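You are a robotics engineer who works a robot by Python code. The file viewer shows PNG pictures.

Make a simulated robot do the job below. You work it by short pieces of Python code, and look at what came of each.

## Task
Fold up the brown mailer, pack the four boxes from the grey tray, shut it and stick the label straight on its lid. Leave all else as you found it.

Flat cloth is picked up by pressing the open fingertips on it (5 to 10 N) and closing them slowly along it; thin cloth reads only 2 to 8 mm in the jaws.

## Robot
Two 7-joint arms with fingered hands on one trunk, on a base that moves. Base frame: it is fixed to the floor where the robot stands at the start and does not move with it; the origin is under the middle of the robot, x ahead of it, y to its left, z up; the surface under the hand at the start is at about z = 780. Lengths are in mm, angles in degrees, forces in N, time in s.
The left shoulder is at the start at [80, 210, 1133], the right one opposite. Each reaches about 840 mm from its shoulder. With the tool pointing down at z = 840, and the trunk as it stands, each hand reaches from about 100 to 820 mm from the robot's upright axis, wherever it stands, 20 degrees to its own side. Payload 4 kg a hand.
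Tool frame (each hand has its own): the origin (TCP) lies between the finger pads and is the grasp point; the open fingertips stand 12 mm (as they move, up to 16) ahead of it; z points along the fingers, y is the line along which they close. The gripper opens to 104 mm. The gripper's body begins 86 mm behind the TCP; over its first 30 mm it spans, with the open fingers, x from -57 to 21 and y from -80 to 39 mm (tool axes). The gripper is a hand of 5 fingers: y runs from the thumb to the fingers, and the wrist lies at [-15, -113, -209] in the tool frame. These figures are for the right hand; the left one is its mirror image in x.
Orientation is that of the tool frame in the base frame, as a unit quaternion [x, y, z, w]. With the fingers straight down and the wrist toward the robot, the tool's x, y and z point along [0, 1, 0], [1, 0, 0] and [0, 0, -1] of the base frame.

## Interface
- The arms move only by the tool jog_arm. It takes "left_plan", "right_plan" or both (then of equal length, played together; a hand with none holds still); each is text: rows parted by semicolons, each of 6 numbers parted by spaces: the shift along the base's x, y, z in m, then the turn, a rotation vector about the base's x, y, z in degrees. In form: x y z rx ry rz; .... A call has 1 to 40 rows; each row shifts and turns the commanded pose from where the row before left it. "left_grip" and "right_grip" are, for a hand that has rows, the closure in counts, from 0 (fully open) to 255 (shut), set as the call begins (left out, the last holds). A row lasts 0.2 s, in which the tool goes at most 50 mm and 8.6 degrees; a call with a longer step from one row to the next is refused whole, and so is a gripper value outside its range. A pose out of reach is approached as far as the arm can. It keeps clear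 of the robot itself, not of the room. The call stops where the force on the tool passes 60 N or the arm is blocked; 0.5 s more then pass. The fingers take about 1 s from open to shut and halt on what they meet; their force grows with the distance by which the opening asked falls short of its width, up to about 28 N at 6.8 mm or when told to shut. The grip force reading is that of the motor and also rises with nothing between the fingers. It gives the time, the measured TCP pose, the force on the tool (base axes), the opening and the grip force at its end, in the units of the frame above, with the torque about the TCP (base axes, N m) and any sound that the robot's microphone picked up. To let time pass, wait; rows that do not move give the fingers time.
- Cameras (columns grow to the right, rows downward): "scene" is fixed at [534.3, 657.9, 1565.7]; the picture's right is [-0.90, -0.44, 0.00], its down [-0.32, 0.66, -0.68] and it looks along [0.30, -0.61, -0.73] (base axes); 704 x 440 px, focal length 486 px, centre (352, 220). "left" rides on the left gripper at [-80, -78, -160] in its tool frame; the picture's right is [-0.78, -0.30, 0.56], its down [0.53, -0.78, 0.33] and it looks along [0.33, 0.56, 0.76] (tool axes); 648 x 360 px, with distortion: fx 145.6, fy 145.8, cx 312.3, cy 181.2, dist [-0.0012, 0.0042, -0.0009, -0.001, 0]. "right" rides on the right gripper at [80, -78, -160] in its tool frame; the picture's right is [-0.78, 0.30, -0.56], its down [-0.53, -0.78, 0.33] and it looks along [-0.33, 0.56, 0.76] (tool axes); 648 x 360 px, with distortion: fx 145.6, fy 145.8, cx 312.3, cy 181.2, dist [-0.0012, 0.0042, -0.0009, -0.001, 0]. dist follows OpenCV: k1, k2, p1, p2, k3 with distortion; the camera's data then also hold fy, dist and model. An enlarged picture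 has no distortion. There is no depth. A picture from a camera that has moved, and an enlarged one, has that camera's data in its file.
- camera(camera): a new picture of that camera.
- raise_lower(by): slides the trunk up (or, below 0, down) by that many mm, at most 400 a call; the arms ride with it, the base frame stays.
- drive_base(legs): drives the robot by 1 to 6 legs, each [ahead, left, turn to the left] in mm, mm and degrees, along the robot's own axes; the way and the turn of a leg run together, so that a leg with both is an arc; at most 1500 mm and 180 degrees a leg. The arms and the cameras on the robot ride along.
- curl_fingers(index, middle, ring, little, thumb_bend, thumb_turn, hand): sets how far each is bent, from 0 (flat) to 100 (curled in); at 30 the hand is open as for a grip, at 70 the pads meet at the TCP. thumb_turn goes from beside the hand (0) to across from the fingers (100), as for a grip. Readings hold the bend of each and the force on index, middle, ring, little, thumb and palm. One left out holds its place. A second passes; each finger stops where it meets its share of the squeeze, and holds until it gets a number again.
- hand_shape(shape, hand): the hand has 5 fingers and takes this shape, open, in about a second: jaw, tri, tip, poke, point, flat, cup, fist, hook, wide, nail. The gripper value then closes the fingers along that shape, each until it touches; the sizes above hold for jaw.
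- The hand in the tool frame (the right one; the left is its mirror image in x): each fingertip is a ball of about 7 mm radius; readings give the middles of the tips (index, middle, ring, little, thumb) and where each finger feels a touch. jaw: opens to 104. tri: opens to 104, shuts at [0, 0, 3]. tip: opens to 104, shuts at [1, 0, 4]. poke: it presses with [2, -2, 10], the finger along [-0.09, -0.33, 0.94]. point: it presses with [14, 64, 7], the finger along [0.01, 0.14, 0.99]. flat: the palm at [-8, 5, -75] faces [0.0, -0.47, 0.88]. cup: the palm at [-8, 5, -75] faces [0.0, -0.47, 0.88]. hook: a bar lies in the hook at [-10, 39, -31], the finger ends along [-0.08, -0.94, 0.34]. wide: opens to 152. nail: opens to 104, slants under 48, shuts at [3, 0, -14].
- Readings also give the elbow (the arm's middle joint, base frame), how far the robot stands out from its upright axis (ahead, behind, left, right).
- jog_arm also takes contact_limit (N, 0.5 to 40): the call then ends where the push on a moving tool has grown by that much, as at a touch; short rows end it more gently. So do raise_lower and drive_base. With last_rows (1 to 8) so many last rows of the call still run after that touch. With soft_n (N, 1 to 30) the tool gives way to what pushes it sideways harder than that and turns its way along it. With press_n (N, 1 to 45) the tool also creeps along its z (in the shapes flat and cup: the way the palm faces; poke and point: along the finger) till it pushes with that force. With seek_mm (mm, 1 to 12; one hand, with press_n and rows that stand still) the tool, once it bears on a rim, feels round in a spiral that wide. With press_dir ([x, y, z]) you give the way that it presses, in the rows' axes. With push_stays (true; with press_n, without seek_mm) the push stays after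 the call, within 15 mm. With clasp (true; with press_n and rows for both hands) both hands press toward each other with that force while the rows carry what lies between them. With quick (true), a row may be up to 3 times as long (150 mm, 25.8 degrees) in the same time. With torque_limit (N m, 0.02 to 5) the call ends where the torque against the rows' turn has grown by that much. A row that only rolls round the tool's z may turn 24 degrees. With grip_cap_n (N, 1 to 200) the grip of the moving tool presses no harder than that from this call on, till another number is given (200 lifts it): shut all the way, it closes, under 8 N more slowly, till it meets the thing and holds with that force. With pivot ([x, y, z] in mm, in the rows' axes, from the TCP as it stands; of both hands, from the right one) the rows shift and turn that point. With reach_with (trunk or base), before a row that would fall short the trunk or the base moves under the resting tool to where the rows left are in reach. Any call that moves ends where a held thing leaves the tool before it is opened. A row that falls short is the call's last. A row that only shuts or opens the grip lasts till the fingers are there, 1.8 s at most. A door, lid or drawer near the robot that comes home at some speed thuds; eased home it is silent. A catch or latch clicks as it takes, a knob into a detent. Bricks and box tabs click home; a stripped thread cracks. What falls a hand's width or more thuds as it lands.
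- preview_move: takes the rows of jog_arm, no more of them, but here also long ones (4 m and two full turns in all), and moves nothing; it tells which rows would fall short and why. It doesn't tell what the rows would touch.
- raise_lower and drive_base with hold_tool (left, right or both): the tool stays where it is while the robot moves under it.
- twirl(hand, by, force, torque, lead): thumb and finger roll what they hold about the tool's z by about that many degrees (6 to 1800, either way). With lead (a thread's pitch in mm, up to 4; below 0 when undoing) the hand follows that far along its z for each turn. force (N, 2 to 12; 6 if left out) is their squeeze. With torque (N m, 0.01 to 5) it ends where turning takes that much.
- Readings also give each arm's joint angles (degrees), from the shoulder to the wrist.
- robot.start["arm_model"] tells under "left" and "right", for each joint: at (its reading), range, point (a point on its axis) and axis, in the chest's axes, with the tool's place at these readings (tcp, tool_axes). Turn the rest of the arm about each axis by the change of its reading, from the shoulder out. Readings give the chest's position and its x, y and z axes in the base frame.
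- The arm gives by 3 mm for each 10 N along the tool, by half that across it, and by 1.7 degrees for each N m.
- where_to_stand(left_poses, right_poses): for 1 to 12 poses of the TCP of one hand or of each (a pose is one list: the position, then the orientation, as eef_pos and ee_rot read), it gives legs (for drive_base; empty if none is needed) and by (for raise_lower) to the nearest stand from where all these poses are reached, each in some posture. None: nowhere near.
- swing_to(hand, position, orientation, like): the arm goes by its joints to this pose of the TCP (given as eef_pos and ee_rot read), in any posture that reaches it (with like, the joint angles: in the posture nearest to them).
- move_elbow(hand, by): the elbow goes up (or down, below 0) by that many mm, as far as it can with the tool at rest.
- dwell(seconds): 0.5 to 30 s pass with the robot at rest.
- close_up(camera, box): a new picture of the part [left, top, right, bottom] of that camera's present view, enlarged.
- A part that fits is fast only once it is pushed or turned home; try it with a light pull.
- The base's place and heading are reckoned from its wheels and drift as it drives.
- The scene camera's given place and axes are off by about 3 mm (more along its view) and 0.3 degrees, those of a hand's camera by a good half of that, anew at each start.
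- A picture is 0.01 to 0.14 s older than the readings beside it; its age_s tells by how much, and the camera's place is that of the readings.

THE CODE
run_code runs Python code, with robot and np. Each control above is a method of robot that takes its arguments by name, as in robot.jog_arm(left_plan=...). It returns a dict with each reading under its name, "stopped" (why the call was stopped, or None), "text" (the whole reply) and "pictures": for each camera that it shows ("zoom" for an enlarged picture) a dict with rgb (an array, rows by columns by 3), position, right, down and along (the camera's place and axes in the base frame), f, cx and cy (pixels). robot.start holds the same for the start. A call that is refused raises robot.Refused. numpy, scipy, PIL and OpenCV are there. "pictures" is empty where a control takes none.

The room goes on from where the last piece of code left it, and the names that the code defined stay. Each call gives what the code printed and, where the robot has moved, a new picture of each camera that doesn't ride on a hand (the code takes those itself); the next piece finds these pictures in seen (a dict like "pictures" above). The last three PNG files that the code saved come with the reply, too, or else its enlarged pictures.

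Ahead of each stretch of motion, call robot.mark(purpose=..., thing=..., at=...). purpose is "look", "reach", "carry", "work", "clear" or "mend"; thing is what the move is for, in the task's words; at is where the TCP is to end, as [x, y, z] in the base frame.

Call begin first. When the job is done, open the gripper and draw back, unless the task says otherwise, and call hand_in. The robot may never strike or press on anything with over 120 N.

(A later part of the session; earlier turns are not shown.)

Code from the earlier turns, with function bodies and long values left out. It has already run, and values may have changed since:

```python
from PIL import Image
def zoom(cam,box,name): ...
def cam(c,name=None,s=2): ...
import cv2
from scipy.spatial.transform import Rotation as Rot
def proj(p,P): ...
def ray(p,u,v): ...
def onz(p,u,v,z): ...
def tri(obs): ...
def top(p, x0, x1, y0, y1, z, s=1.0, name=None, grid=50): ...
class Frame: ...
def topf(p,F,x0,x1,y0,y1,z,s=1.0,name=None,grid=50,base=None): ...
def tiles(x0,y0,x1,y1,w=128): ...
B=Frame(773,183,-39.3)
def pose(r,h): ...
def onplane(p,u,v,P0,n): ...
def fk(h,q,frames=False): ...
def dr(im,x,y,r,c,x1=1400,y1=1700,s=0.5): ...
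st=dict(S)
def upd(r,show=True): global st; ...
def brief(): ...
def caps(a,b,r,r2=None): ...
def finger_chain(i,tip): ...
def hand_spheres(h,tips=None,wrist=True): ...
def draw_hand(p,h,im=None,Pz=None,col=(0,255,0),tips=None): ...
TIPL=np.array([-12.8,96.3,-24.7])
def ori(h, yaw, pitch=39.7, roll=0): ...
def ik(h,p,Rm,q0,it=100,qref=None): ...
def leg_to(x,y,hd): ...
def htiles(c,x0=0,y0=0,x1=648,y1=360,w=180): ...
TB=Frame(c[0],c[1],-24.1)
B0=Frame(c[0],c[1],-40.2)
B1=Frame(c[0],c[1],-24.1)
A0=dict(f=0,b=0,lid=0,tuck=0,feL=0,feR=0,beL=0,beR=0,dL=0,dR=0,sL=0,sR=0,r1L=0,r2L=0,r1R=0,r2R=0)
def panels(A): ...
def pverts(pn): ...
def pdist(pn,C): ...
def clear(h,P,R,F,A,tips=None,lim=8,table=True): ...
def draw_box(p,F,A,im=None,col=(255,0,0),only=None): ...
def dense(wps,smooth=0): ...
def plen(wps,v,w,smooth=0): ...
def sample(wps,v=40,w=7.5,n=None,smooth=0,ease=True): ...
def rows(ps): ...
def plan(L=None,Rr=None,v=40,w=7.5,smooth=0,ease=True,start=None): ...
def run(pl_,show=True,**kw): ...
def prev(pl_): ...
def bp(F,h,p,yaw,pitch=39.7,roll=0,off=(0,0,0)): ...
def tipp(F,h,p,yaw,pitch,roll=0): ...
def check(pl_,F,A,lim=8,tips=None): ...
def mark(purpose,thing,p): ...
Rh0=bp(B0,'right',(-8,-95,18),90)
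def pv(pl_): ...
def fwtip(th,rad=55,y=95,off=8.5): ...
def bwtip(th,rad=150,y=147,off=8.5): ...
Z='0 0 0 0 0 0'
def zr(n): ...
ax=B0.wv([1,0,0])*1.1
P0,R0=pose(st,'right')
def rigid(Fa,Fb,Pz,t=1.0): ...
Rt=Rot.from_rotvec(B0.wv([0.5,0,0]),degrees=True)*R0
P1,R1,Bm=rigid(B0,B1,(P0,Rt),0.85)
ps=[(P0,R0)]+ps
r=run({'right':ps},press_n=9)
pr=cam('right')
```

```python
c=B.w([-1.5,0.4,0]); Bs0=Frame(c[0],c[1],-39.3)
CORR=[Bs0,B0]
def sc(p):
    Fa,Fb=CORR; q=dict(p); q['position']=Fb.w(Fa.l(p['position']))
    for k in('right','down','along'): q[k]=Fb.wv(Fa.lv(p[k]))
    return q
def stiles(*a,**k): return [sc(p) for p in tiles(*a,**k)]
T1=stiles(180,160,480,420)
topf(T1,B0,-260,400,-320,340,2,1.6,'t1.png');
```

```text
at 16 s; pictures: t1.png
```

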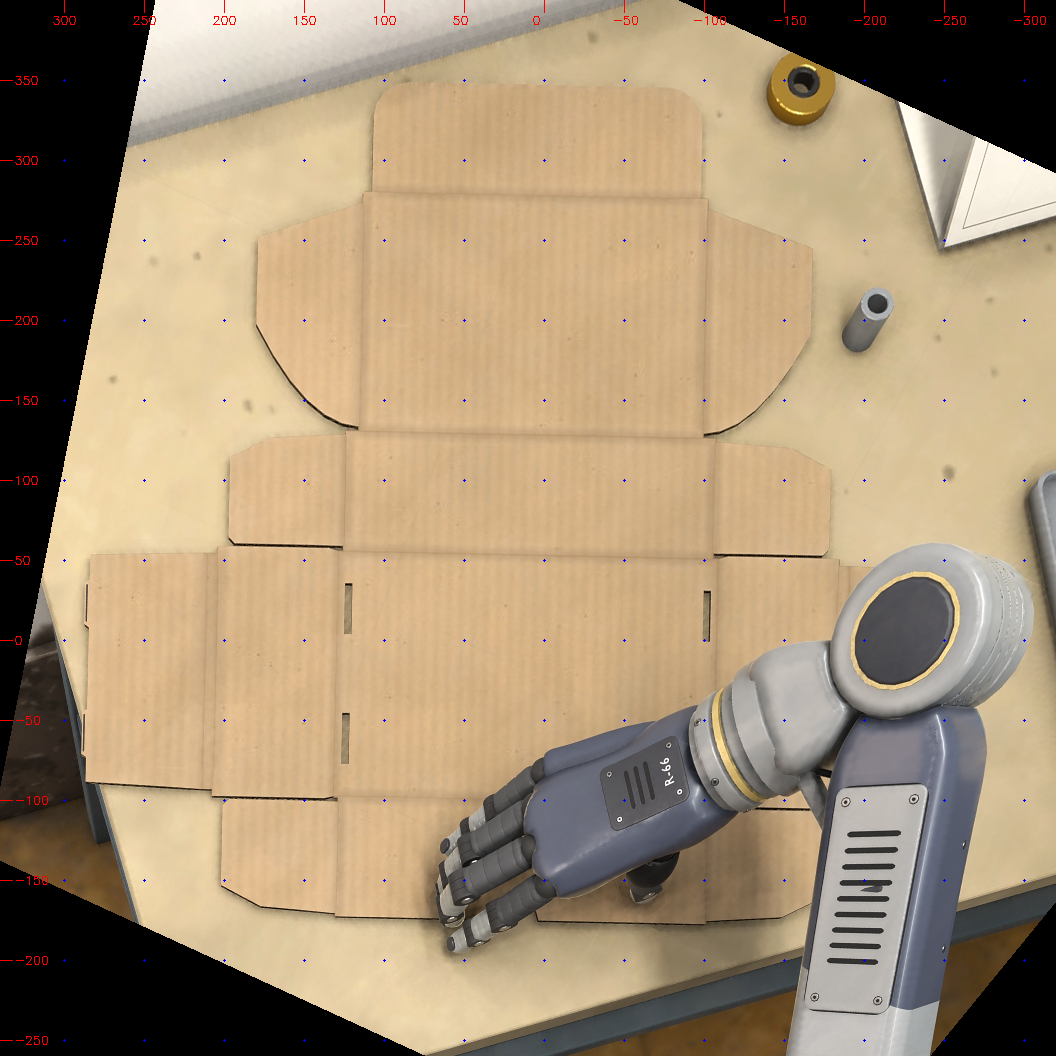

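```python
c=B0.w([-23.3,11.2,0]); Bc=Frame(c[0],c[1],-41.4)
PTR=np.array([15.4,67.7,-1.4]); PTL=PTR*[-1,1,1]
P0,R0=pose(st,'right'); PL0,RL0=pose(st,'left')
Rp=bp(Bc,'right',(88,-198,30),10,39.7,0,PTR)
Lp=tipp(Bc,'left',(85,206,30),-5,58)
pl1=plan([tipp(B1,'left',(-165,150,60),-45,15),tipp(Bc,'left',(-80,240,90),-15,45),Lp],[(P0+[0,0,35],R0),(Rp[0]+[0,0,15],Rp[1]),Rp],smooth=2)
check(pl1,Bc,A0,lim=6); t_=pv(pl1); print(len(pl1['left']),t_)
def drag_plan(Fa,Fb,t0,t1,n,Lpose,Rpose,rot_end=0.5):
    out={'left':[],'right':[]}
    wt=np.ones(n);wt[0]=wt[-1]=.5
    for t in t0+(t1-t0)*np.r_[0,np.cumsum(wt)]/wt.sum():
        Fm=Frame(*(Fa.o[:2]*(1-t)+Fb.o[:2]*t),Fa.deg+(Fb.deg-Fa.deg)*min(1,t/rot_end))
        for h,Pz in(('left',Lpose),('right',Rpose)):
            out[h].append((Fm.w(Fa.l(Pz[0])),Rot.from_euler('z',Fm.deg-Fa.deg,degrees=True)*Pz[1]))
    return out,Fm
Lq=tipp(Bc,'left',(78.5,205,7),-5,58); Rq=bp(Bc,'right',(83,-192.5,7),10,39.7,0,PTR)
d_,_=drag_plan(Bc,B1,0,1,14,Lq,Rq,0.8)
print(pv({h:pl1[h]+d_[h] for h in d_}))
for (P,R),(P2,R2) in zip(d_['left'],d_['right']): print(TB.l(P+R.apply(TIPL)).round(),TB.l(P2+R2.apply(PTR)).round())
print(clear('left',*Lq,Bc,A0))
```

```text
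right 0 {'f:t3': -1.4, 'f:r3': 5.1, 'f:m3': 2.5, 'table:i3': 3.8, 'table:t3': 0.6, 'table:m3': 3.0}
16 every row is in reach
every row is in reach
[ 344. -101.    7.] [ 230. -482.    7.]
[335. -93.   7.] [ 227. -475.    7.]
[317. -77.   7.] [ 220. -463.    7.]
[299. -62.   7.] [ 213. -450.    7.]
[281. -47.   7.] [ 206. -438.    7.]
[263. -32.   7.] [ 200. -425.    7.]
[245. -17.   7.] [ 193. -411.    7.]
[226.  -3.   7.] [ 186. -398.    7.]
[208.  12.   7.] [ 179. -385.    7.]
[189.  26.   7.] [ 172. -371.    7.]
[171.  40.   7.] [ 165. -357.    7.]
[152.  54.   7.] [ 157. -344.    7.]
[140.  66.   7.] [ 144. -332.    7.]
[127.  77.   7.] [ 131. -320.    7.]
[120.  83.   7.] [ 125. -315.    7.]
{'sL:i3': 4.3, 'rimL:i3': 0.4, 'inL:i3': -0.1, 'table:i3': 0.0}
at 16 s; pictures: scene
```

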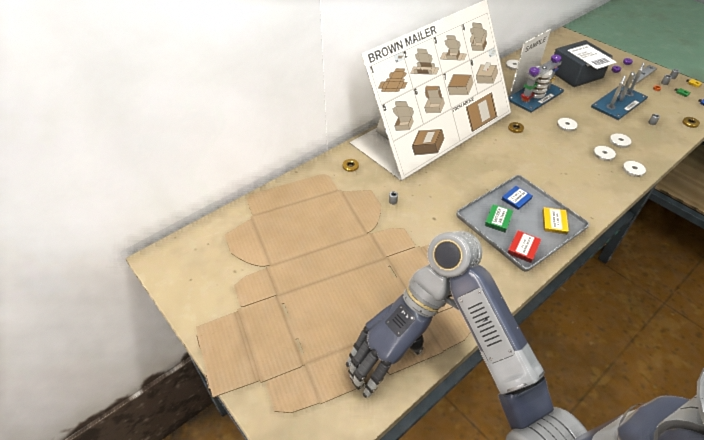

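```python
mark('mend','brown mailer',Rp[0]); r=run(pl1)
r=upd(robot.hand_shape(shape='point',hand='right'),False); print(st['right_fingertips'],st['right_bend'])
pl=cam('left');pr=cam('right')
Image.fromarray(cv2.resize(draw_box(pr,Bc,A0),None,fx=2,fy=2)).save('right.png')
Image.fromarray(cv2.resize(draw_box(pl,Bc,A0),None,fx=2,fy=2)).save('left.png')
```

```text
left err [0.1 1.1 0.6] [-0.2  0.2 -0. ]
right err [-0.5  1.  -5.5] [ 0.8 -0.1  0.2]
t 20.1 stopped: None
  left [901.2, 380.0, 817.4] F [-0.5, -0.2, -0.1] T [0.0, 0.01, 0.0] w 50.5 ff [0.0, 0.0, 0.0, 0.1, 0.0, 0.0] q [-3.7, 68.2, -46.6, 37.5, 40.4, -76.7, 7.4]
  right [629.0, 16.4, 803.1] F [-0.8, -0.3, 0.4] T [-0.01, 0.02, 0.0] w 99.7 ff [0.0, 0.0, 0.0, 0.1, 0.0, 0.1] q [28.6, 32.1, 6.0, 83.4, 13.2, -82.3, -24.6]
[[13.8, 65.7, -1.9], [-10.4, -7.4, -55.3], [-24.8, -9.5, -56.6], [-39.0, -11.1, -62.0], [25.4, 37.4, -24.4]] [26.0, 99.0, 96.0, 96.0, 0.0, 34.0]
at 22 s; pictures: scene, right.png, left.png
```

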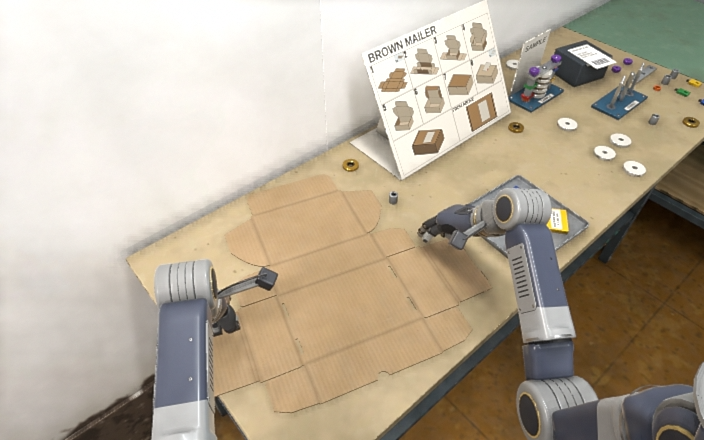

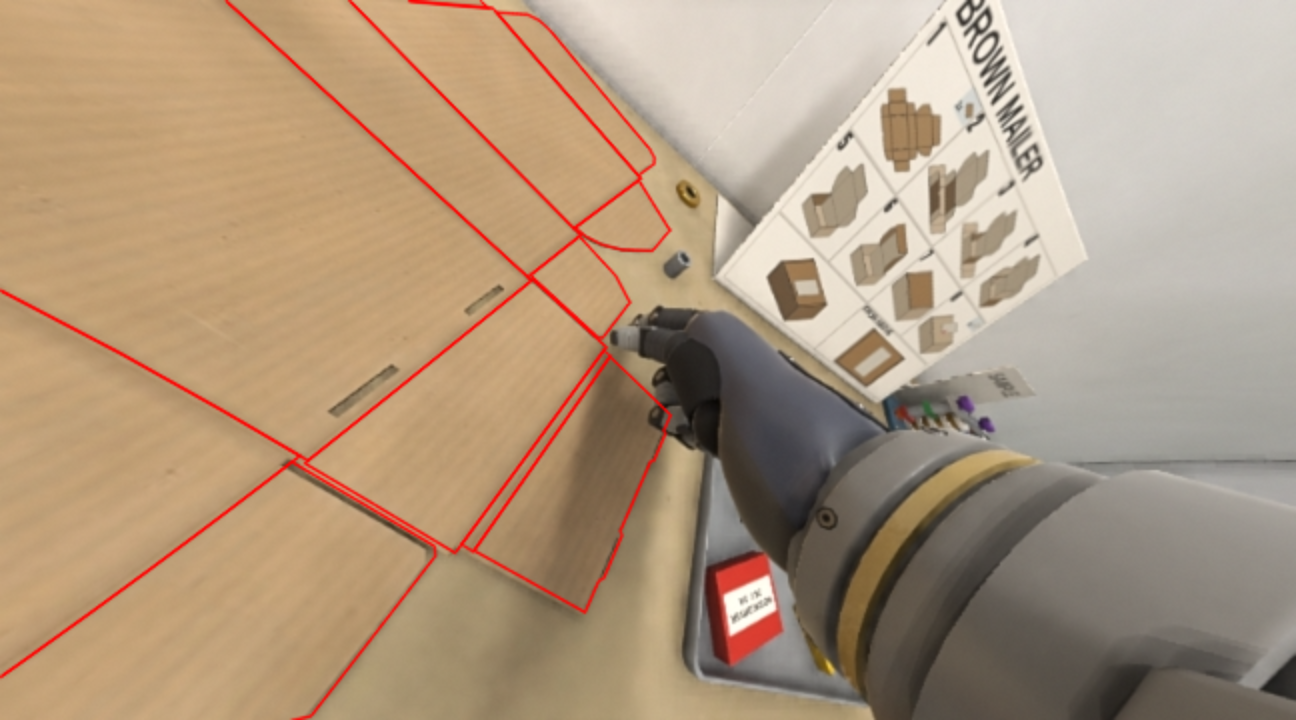

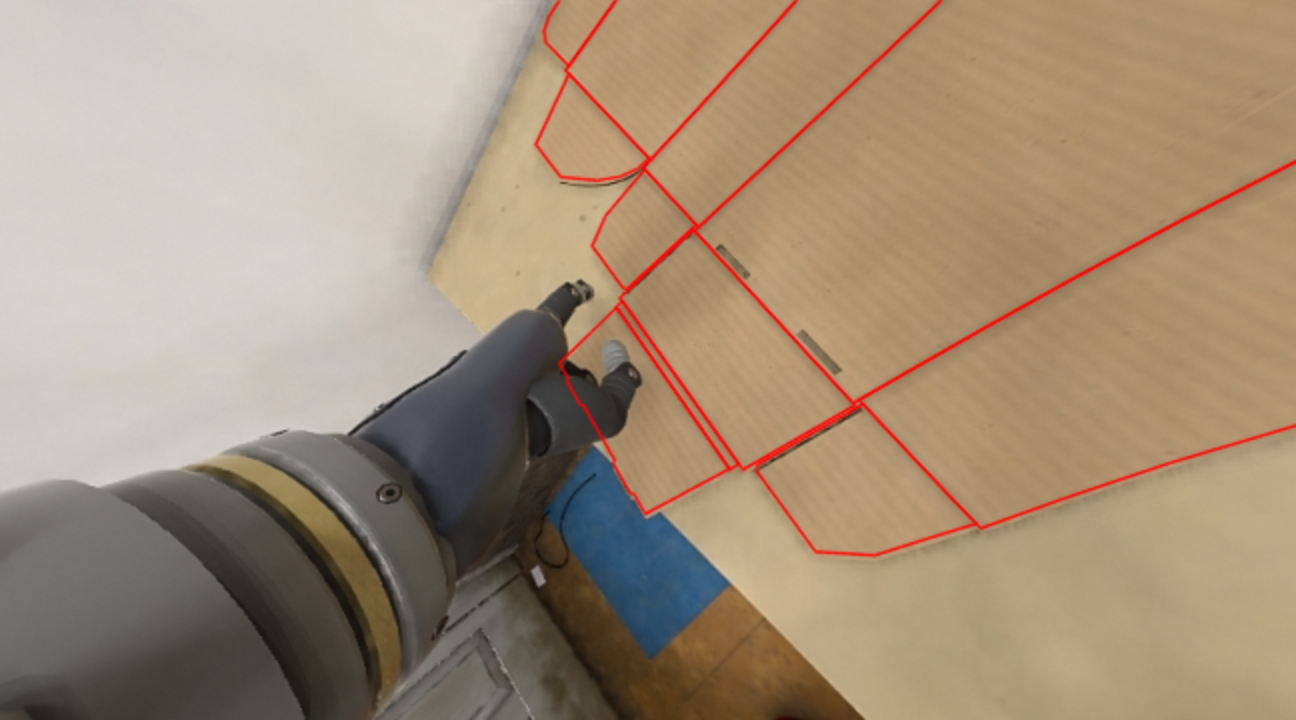

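```python
PTR=np.array(st['right_fingertips'][0])
pl1=plan([tipp(Bc,'left',(84,206,10),-5,58)],[bp(Bc,'right',(87,-197,10),10,39.7,0,PTR)],v=12)
mark('reach','brown mailer',pl1['right'][-1][0]); r=run(pl1,False)
r=upd(robot.jog_arm(left_plan=zr(2),right_plan=zr(2),press_n=3,press_dir=[0,0,-1]))
def tipw(h,i=0): P,R=pose(st,h); return P+R.apply(st[h+'_fingertips'][i])
print(Bc.l(tipw('left')).round(1),Bc.l(tipw('right')).round(1))
```

```text
t 24.2 stopped: None
  left [899.3, 379.5, 795.5] F [1.4, 0.1, -0.5] T [0.01, 0.01, 0.02] w 50.5 ff [0.0, 0.0, 0.1, 0.0, 0.1, 0.0] q [-4.3, 66.5, -46.7, 36.1, 39.7, -74.0, 7.1]
  right [632.8, 18.1, 786.7] F [0.8, -0.6, 0.0] T [-0.02, 0.0, 0.04] w 96.0 ff [0.1, 0.0, 0.0, 0.0, 0.1, 0.1] q [28.0, 30.5, 5.7, 82.1, 12.7, -78.8, -24.9]
[ 83.3 205.1   8.8] [  84.5 -195.6    6.3]
at 24 s; pictures: scene
```

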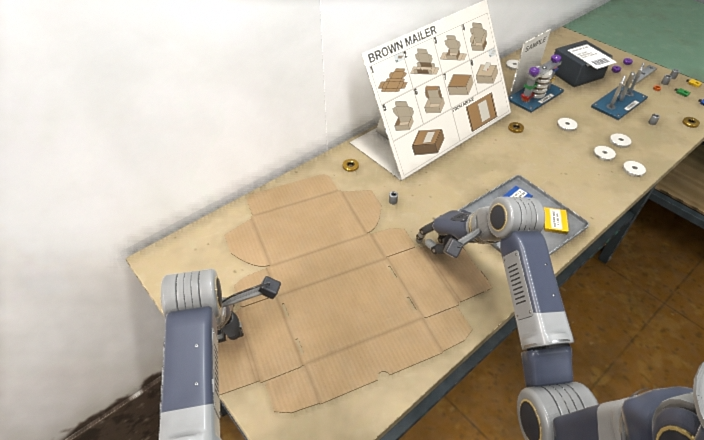

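```python
print(st['text'][:300]); print(st['right_fingertips'],st['left_fingertips'])
r=upd(robot.jog_arm(left_plan=zr(4),right_plan=zr(4),press_n=3,press_dir=[0,0,-1]))
print(Bc.l(tipw('left')).round(1),Bc.l(tipw('right')).round(1)); print(st['right_fingertips'],st['left_fingertips'])
a=zoom('scene',[390,205,470,265],'t1.png');
```

```text
time_s: 24.2
left_eef_pos: [899.3, 379.5, 795.5]
left_ee_rot: [0.917, 0.366, -0.06, -0.147]
left_contact_force: [1.4, 0.1, -0.5]
left_mean force: [-0.08, -0.07, -0.07]
left_torque: [0.01, 0.01, 0.02]
left_grip_width: 50.5
left_grip_force: 0.1
left_shape: fingers
left_bend: [0.0, 100.0, 100.0, 100.0,
[[14.3, 63.3, 0.2], [-9.3, -7.0, -58.1], [-24.8, -9.7, -62.0], [-36.7, -10.7, -67.4], [17.8, 31.3, -27.2]] [[-12.8, 96.3, -24.7], [9.6, -8.1, -57.8], [25.0, -10.1, -62.1], [36.6, -10.0, -67.1], [-17.7, 31.4, -27.3]]
t 25.5 stopped: None
  left [899.0, 377.6, 791.4] F [-0.3, 0.8, 2.5] T [-0.22, -0.17, 0.0] w 51.1 ff [2.6, 0.0, 0.0, 0.0, 0.0, 0.0] q [-4.3, 66.0, -46.7, 36.1, 39.5, -73.1, 7.1]
  right [632.8, 18.3, 784.1] F [-0.3, 0.2, 3.2] T [-0.06, -0.2, 0.03] w 0.1 ff [2.8, 0.0, 0.1, 0.1, 0.0, 0.0] q [28.0, 30.0, 5.8, 82.1, 13.0, -78.1, -25.1]
  !! left_touch: [[-11.3, 97.4, -19.9], -, -, -, -]
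  !! right_touch: [[12.7, 62.9, 4.5], -, -, -, -]
[ 85.6 205.2   5.8] [  84.3 -196.4    4.6]
[[13.2, 63.1, -0.2], [-9.3, -7.0, -58.1], [-24.8, -9.7, -62.0], [-36.7, -10.7, -67.4], [17.8, 31.3, -27.2]] [[-10.7, 97.3, -25.3], [9.6, -8.1, -57.8], [25.0, -10.1, -62.1], [36.6, -10.0, -67.1], [-17.7, 31.4, -27.3]]
at 26 s; pictures: scene, t1.png
```

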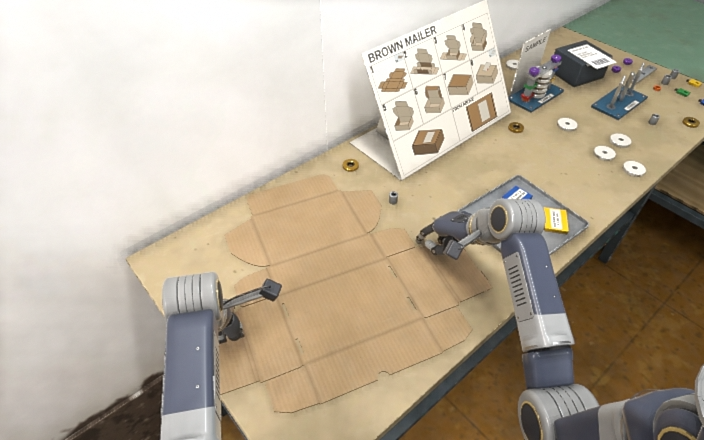

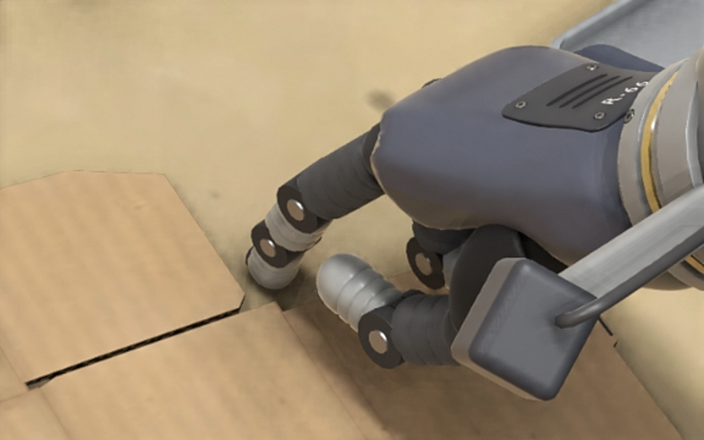

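```python
c=TB.w([105,-225,0]); Bp=Frame(c[0],c[1],-24.1)
PL,RL=pose(st,'left');PR,RR=pose(st,'right')
Lq=(PL+Bc.wv([-8,0,0]),RL);Rq=(PR+Bc.wv([-2.5,5,0]),RR)
d_,_=drag_plan(Bc,Bp,0,1,11,Lq,Rq,1.0)
d_={'left':[(PL,RL)]+d_['left'],'right':[(PR,RR)]+d_['right']}
print(pv(d_))
mark('carry','brown mailer',d_['right'][-1][0]); r=run(d_,press_n=3,press_dir=[0,0,-1])
print(Bp.l(tipw('left')).round(1),Bp.l(tipw('right')).round(1))
T1=stiles(200,200,500,440)
topf(T1,Bp,-260,400,-320,340,2,1.6,'t1.png');
```

```text
every row is in reach
left err [ 1.2  1.  -2. ] [ 0.5 -0.1  0.1]
right err [ 0.2  1.8 -0.1] [ 0.  -0.2 -0.3]
t 28.4 stopped: None
  left [759.3, 501.0, 789.4] F [0.8, -1.4, 3.6] T [-0.23, -0.29, -0.02] w 56.1 ff [3.0, 0.1, 0.0, 0.0, 0.1, 0.1] q [18.7, 35.7, -54.0, 95.3, 19.3, -99.2, 34.5]
  right [618.1, 81.9, 784.0] F [0.5, -1.4, 1.7] T [0.01, -0.15, -0.07] w 95.9 ff [2.8, 0.1, 0.1, 0.1, 0.0, 0.1] q [29.1, 23.6, 4.6, 91.3, 22.9, -86.0, -39.1]
  !! left_touch: [[-13.2, 103.5, -27.5], -, -, -, -]
  !! right_touch: [[14.4, 61.7, 4.8], -, -, -, -]
[ 84.9 202.    8.4] [  80.  -189.8    4.8]
at 28 s; pictures: scene, t1.png
```

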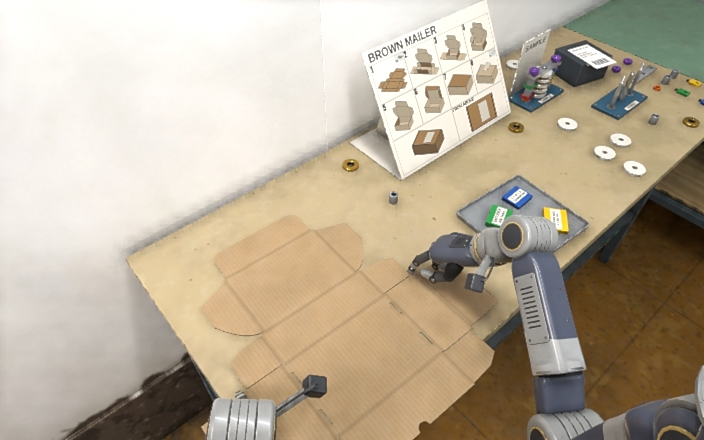

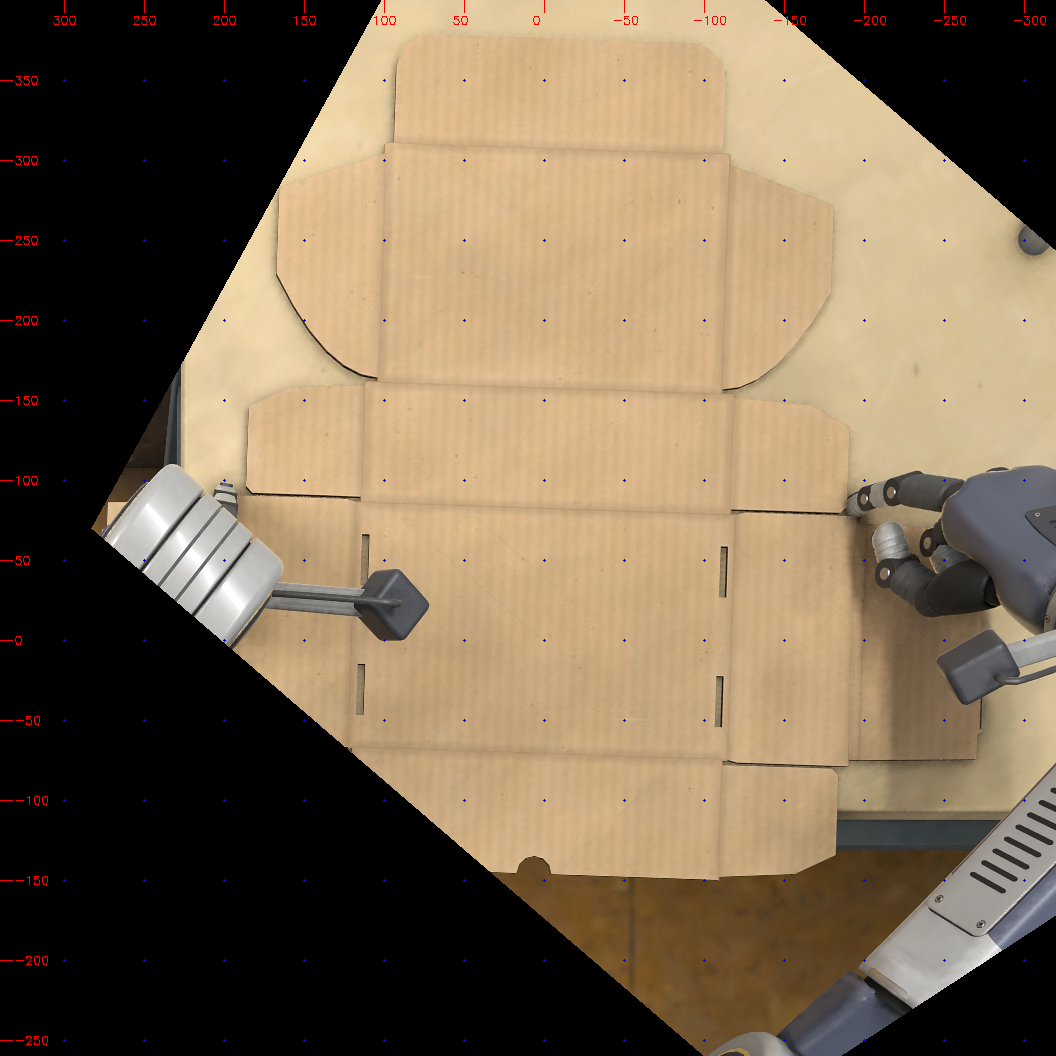

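```python
c=Bp.w([6,1.3,0]); Bc=Frame(c[0],c[1],-26.0)
sh=TB.wv([1,100,0]); B2=Frame(*(Bc.o+sh)[:2],-25.5)
print(TB.l(B2.o))
PL,RL=pose(st,'left');PR,RR=pose(st,'right')
Lr=tipp(B2,'left',(-176,120,-16),-52,-2,0)
pl1=plan([(PL+[0,0,35],RL),tipp(B2,'left',(-80,150,70),-25,35),tipp(B2,'left',(-180,140,45),-48,8),Lr],[(PR+sh,RR)],smooth=2)
check({'left':pl1['left'][2:]},B2,A0,lim=6); print(len(pl1['left']),pv(pl1))
ext={'left':pl1['left']+plan([tipp(B2,'left',(-135,90,-14),-52,-2,0)]+[tipp(B2,'left',fwtip(t,y=90),-52+max(0,t-60)/4,t/5,0) for t in(0,30,60,90,120)],start={'left':Lr})['left'][1:]}
print(pv(ext))
```

```text
[ 112.  -123.7    0. ]
14 every row is in reach
every row is in reach
at 28 s; pictures: scene
```

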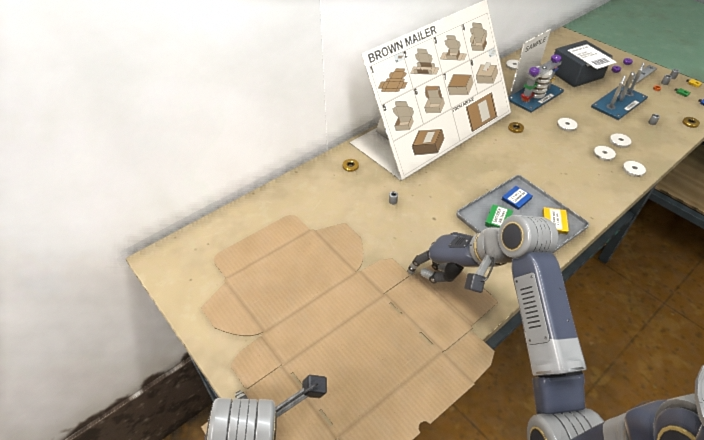

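```python
n=len(pl1['left'])-1
pl1['right']=[(PR,RR)]+sample([(PR,RR),(PR+sh,RR)],n=n-1)
mark('carry','brown mailer',PR+sh); r=run(pl1)
print(B2.l(tipw('left')).round(1),B2.l(tipw('right')).round(1),st['left_fingertips'][0])
T1=stiles(180,220,480,440)
topf(T1,B2,-200,400,-320,300,2,1.6,'t1.png');
pr=cam('right');Image.fromarray(cv2.resize(draw_box(pr,B2,A0),None,fx=2,fy=2)).save('right.png')
```

```text
left err [-1.6  1.3 -3.9] [0.2 0.4 0. ]
right err [-0.8 -0.3  2.2] [0.1 0.1 0.1]
t 32.3 stopped: None
  left [625.2, 617.8, 677.6] F [-0.5, 0.4, 0.1] T [0.04, 0.02, 0.04] w 50.4 ff [0.0, 0.1, 0.1, 0.0, 0.1, 0.0] q [16.4, -26.3, 14.7, 89.6, 88.1, -82.1, -114.6]
  right [659.0, 172.5, 786.2] F [-0.2, -1.0, 2.9] T [-0.02, -0.16, -0.07] w 0.0 ff [3.0, 0.0, 0.0, 0.1, 0.0, 0.1] q [18.3, 16.7, -1.0, 100.3, 16.4, -82.9, -23.9]
  !! right_touch: [[14.8, 63.4, 4.5], -, -, -, -]
[-176.4  120.9  -20. ] [  78.  -189.8    7. ] [-11.7, 96.5, -24.6]
at 32 s; pictures: scene, t1.png, right.png
```

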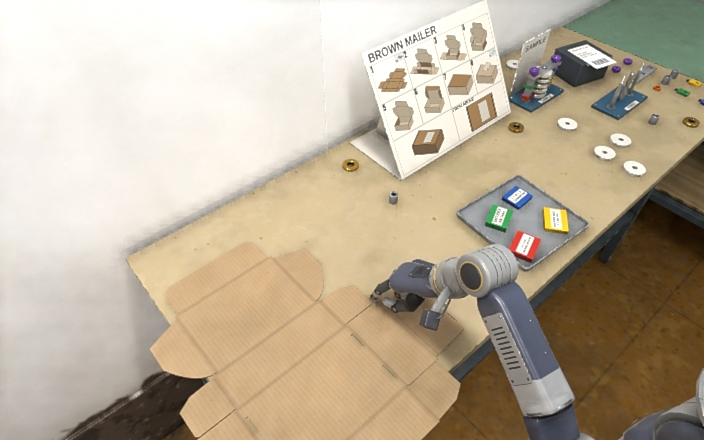

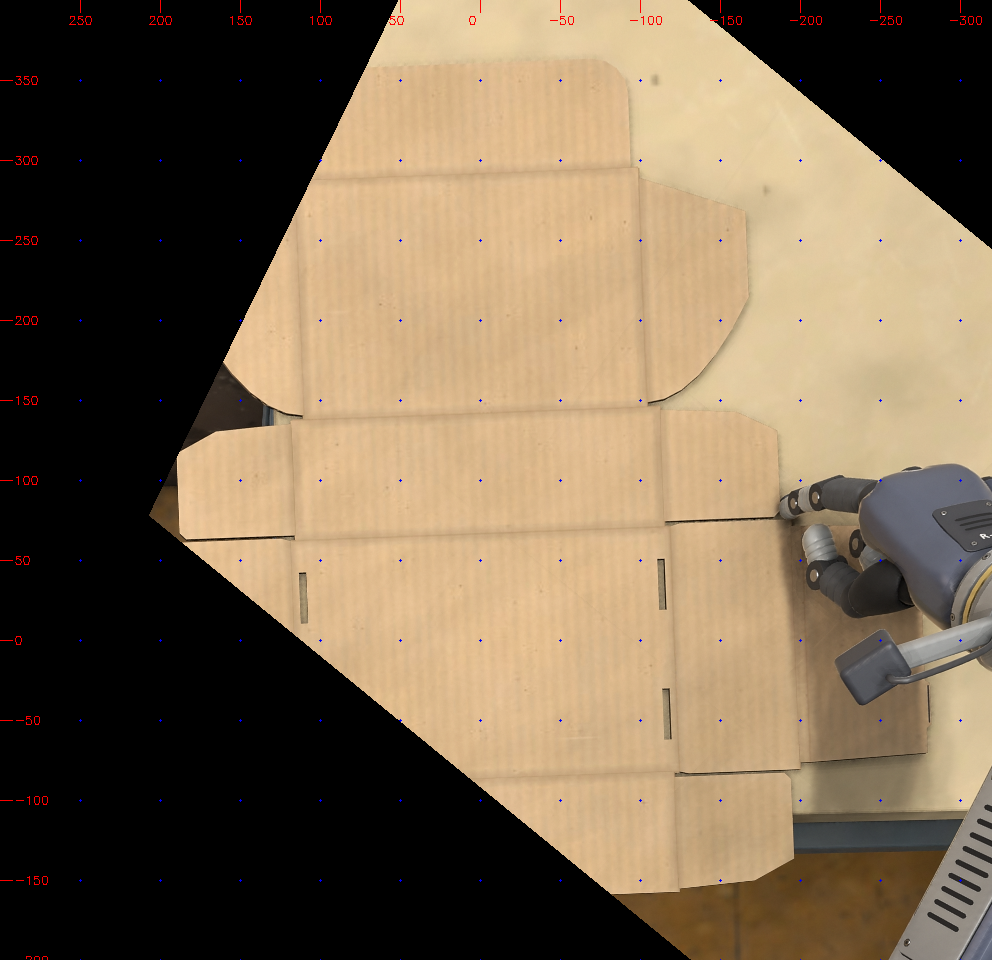

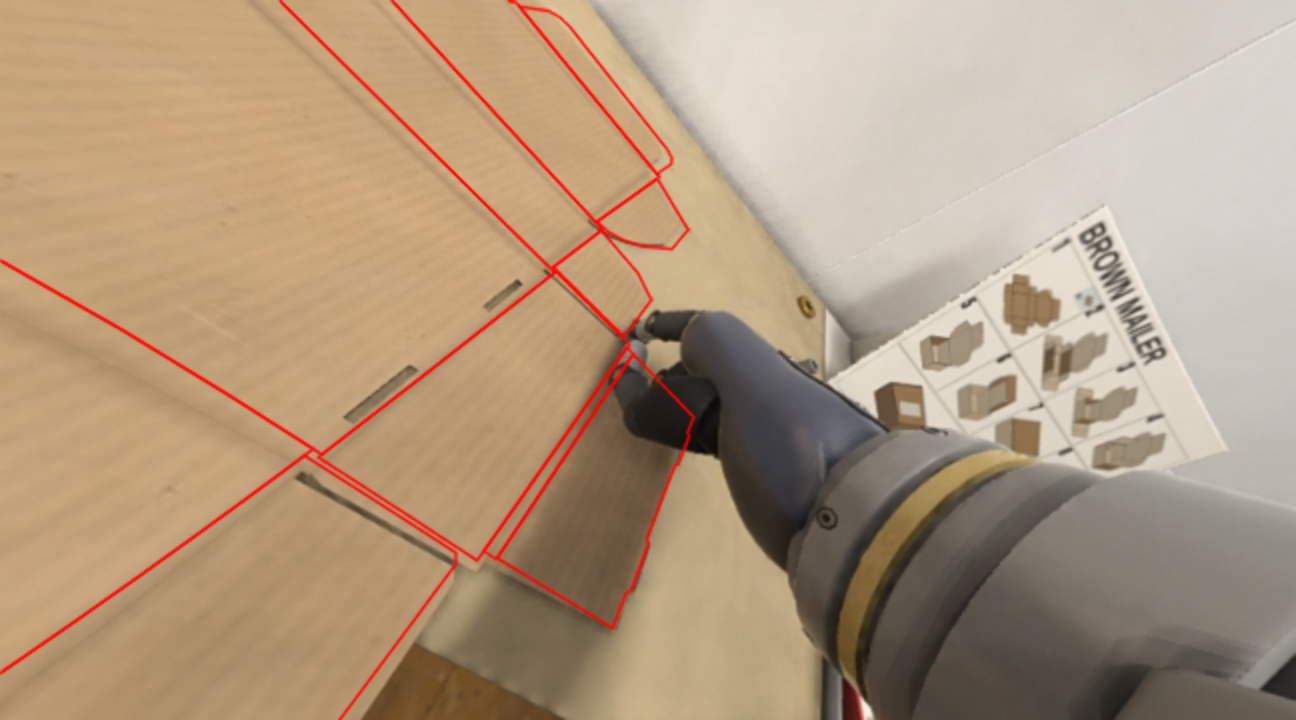

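```python
c=B2.w([-9.7,-3,0]); BX=Frame(c[0],c[1],-23.3); print(TB.l(BX.o))
PTR=np.array([14.3,63.3,0.2])
PR,RR=pose(st,'right')
Rh=bp(BX,'right',(0,-50,11),78,35,0,PTR)
pl1=plan(None,[(PR+[0,0,25],RR),bp(BX,'right',(0,-50,35),70,35,0,PTR),Rh],smooth=1)
check(pl1,BX,A0,lim=4); t_=pv(pl1); print(len(pl1['right']),t_)
print(clear('right',*Rh,BX,{**A0,'f':120},lim=12))
if 'every row' in t_:
    mark('reach','brown mailer',Rh[0]); r=run(pl1,False)
    mark('work','brown mailer',Rh[0]); r=upd(robot.jog_arm(right_plan=zr(4),press_n=10,press_dir=[0,0,-1]))
    print(BX.l(tipw('right')).round(1),st['right_elbow'])
    pr=cam('right');Image.fromarray(cv2.resize(draw_box(pr,BX,A0),None,fx=2,fy=2)).save('right.png')
```

```text
[ 102.22959901 -126.46211234    0.        ]
right 0 {'beR:i3': -1.2, 'sR:i3': -1.6, 'rimR:i3': 1.8, 'table:i3': -0.0}
right 11 {'base:i3': 2.4}
12 every row is in reach
{'base:i3': 2.4, 'table:i3': 4.4}
t 37.0 stopped: None
  left [625.8, 618.2, 678.4] F [0.0, -0.1, 0.3] T [0.04, -0.02, -0.02] w 50.4 ff [0.0, 0.1, 0.0, 0.1, 0.1, 0.0] q [16.4, -26.5, 14.6, 89.7, 88.0, -82.0, -114.5]
  right [679.2, 268.5, 780.3] F [0.3, -0.2, 7.7] T [0.44, -0.17, 0.05] w 0.0 ff [7.6, 0.1, 0.0, 0.0, 0.0, 0.1] q [19.3, 28.4, -7.1, 81.2, 47.6, -104.2, -76.8]
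  !! right_touch: [[15.4, 66.0, 3.2], -, -, -, -]
[  2.3 -50.8   7. ] [387.7, 312.1, 859.6]
at 37 s; pictures: scene, right.png
```

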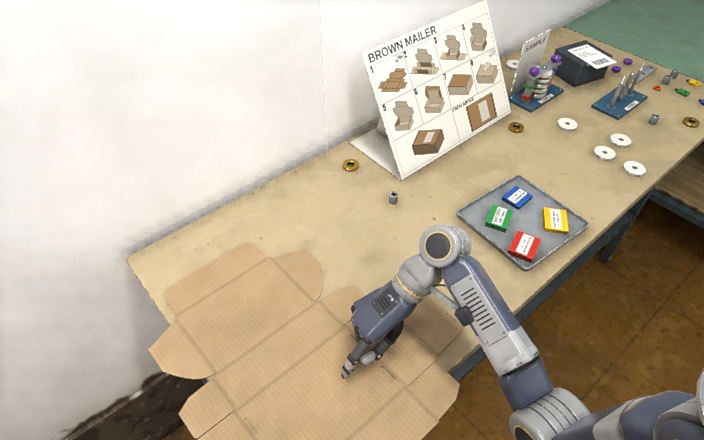

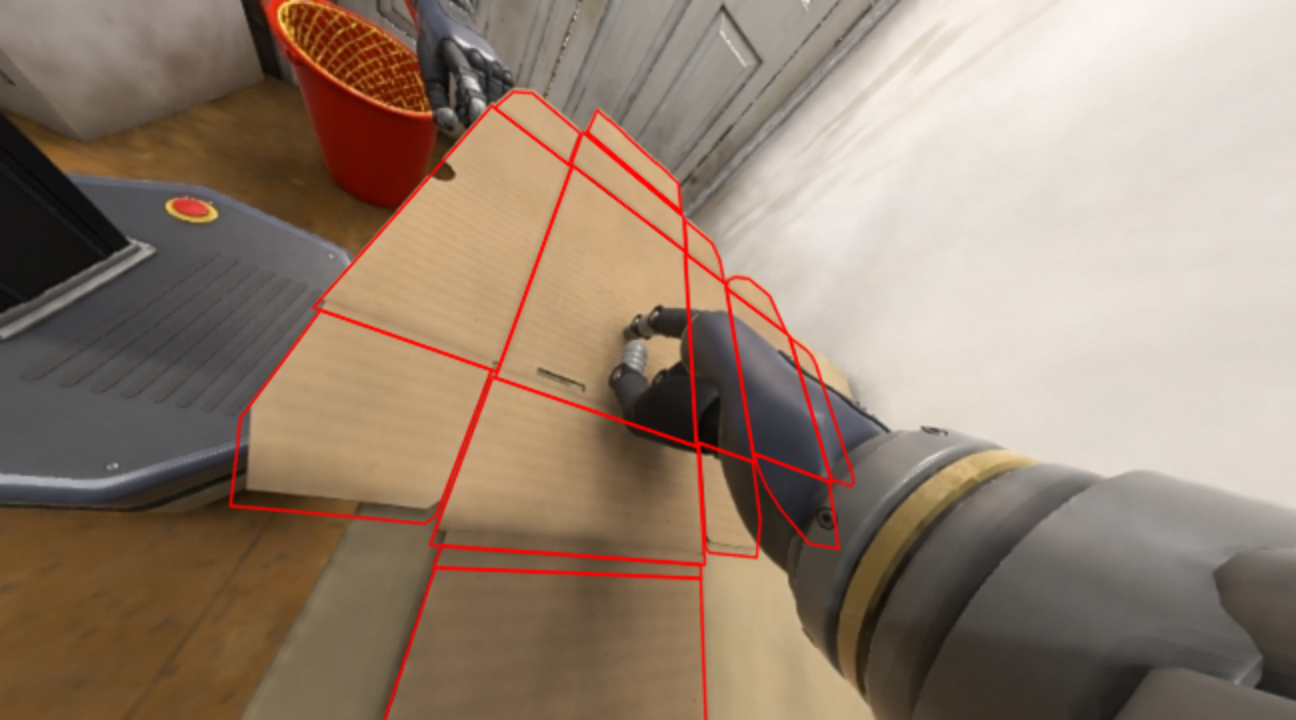

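```python
c=BX.w([0,2,0]); BX=Frame(c[0],c[1],-23.3)
def fwp(t,rad=56): return tipp(BX,'left',fwtip(t,rad,90,7.5),-52+max(0,t-60)/4,max(t,0)/4.5-2,0)
wp=[tipp(BX,'left',(-140,95,-15),-52,-2,0)]+[fwp(t) for t in range(0,106,15)]
pl1=plan(wp,v=16); t_=pv(pl1); print(len(pl1['left']),t_)
for t in(0,30,60,90,105,120): print(t,clear('left',*fwp(t),BX,{**A0,'f':t},lim=6))
if 'every row' in t_:
    mark('work','brown mailer: front wall',wp[-1][0]); r=run(pl1)
    print(BX.l(tipw('left')).round(1),st['left_fingertips'][0])
    pr=cam('right');Image.fromarray(cv2.resize(draw_box(pr,BX,{**A0,'f':105}),None,fx=2,fy=2)).save('right.png')
    pl=cam('left');Image.fromarray(cv2.resize(draw_box(pl,BX,{**A0,'f':105}),None,fx=2,fy=2)).save('left.png')
```

```text
12 every row is in reach
0 {'f:i1': 0.4, 'f:i3': -4.7, 'f:i2': -6.4, 'feL:i1': -0.7, 'feL:i3': 4.3, 'feL:i2': -5.8}
30 {'f:i1': 5.3, 'f:i3': -1.3, 'f:i2': -1.8, 'feL:i1': 5.2, 'feL:i2': 0.8}
60 {'f:i3': -1.4, 'f:i2': 2.2}
90 {'f:i3': -1.4}
105 {'f:i3': -1.4}
120 {'f:i3': -1.2}
left err [-1.9  1.1  0.5] [ 0.1  0.3 -0.4]
t 39.7 stopped: None
  left [669.1, 570.9, 783.7] F [-1.6, 0.6, -4.2] T [0.29, 0.07, -0.1] w 49.4 ff [4.5, 0.0, 0.1, 0.0, 0.1, 0.1] q [12.1, -24.1, -6.0, 125.7, 39.7, -64.9, -53.2]
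  right [681.4, 268.4, 781.9] F [4.1, 0.6, 11.2] T [0.64, -0.25, -0.28] w 96.3 ff [10.7, 0.0, 0.0, 0.1, 0.0, 0.0] q [19.2, 28.5, -6.9, 81.4, 47.9, -103.8, -76.4]
  !! left_touch: [[-1.6, 101.9, -21.6], -, -, -, -]
  !! right_touch: [[14.6, 63.0, 5.3], -, -, -, -]
[-68.8  96.2  53.9] [-6.1, 93.5, -22.2]
at 40 s; pictures: scene, right.png, left.png
```

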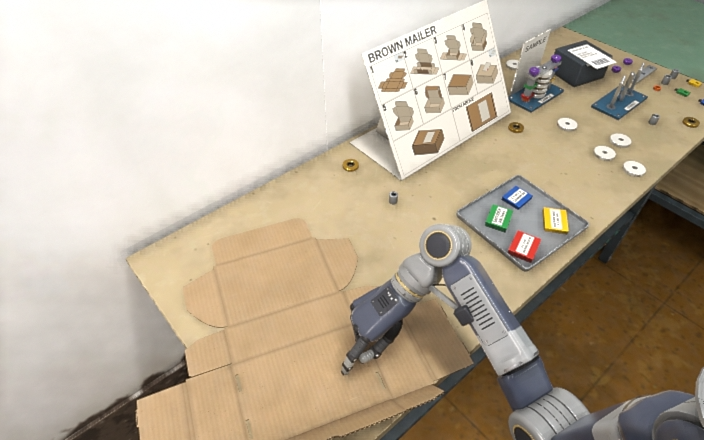

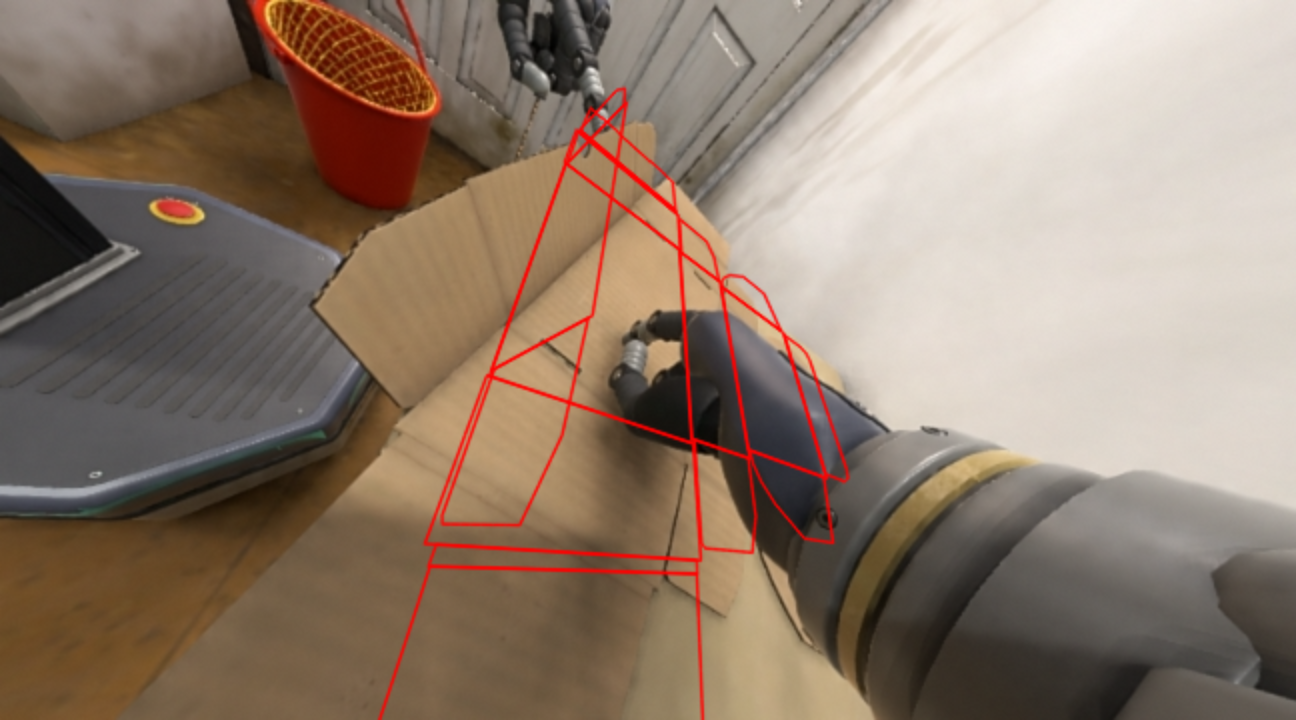

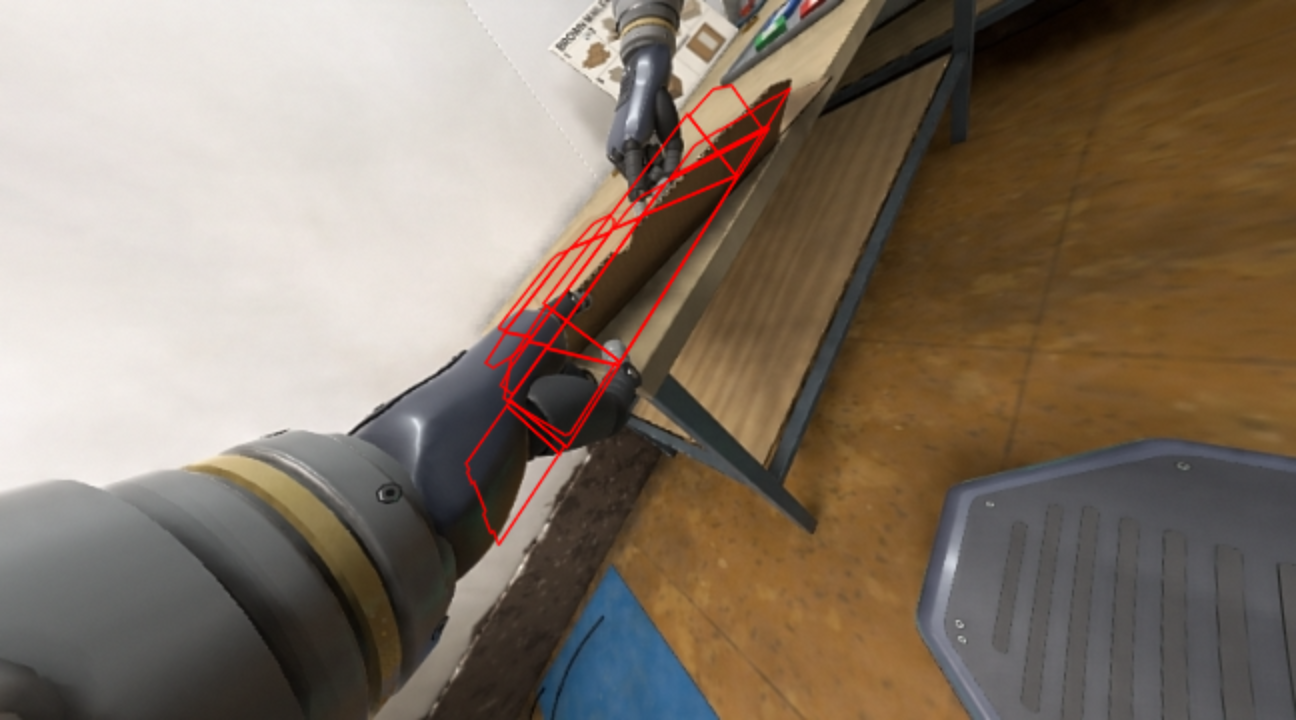

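```python
T1=stiles(120,200,500,440)
topf(T1,BX,-200,400,-320,300,2,1.6,'t1.png');
a=zoom('right',[150,20,400,230],'t2.png')
b=zoom('left',[240,30,440,200],'t3.png')
```

```text
at 40 s; pictures: t1.png, t2.png, t3.png
```

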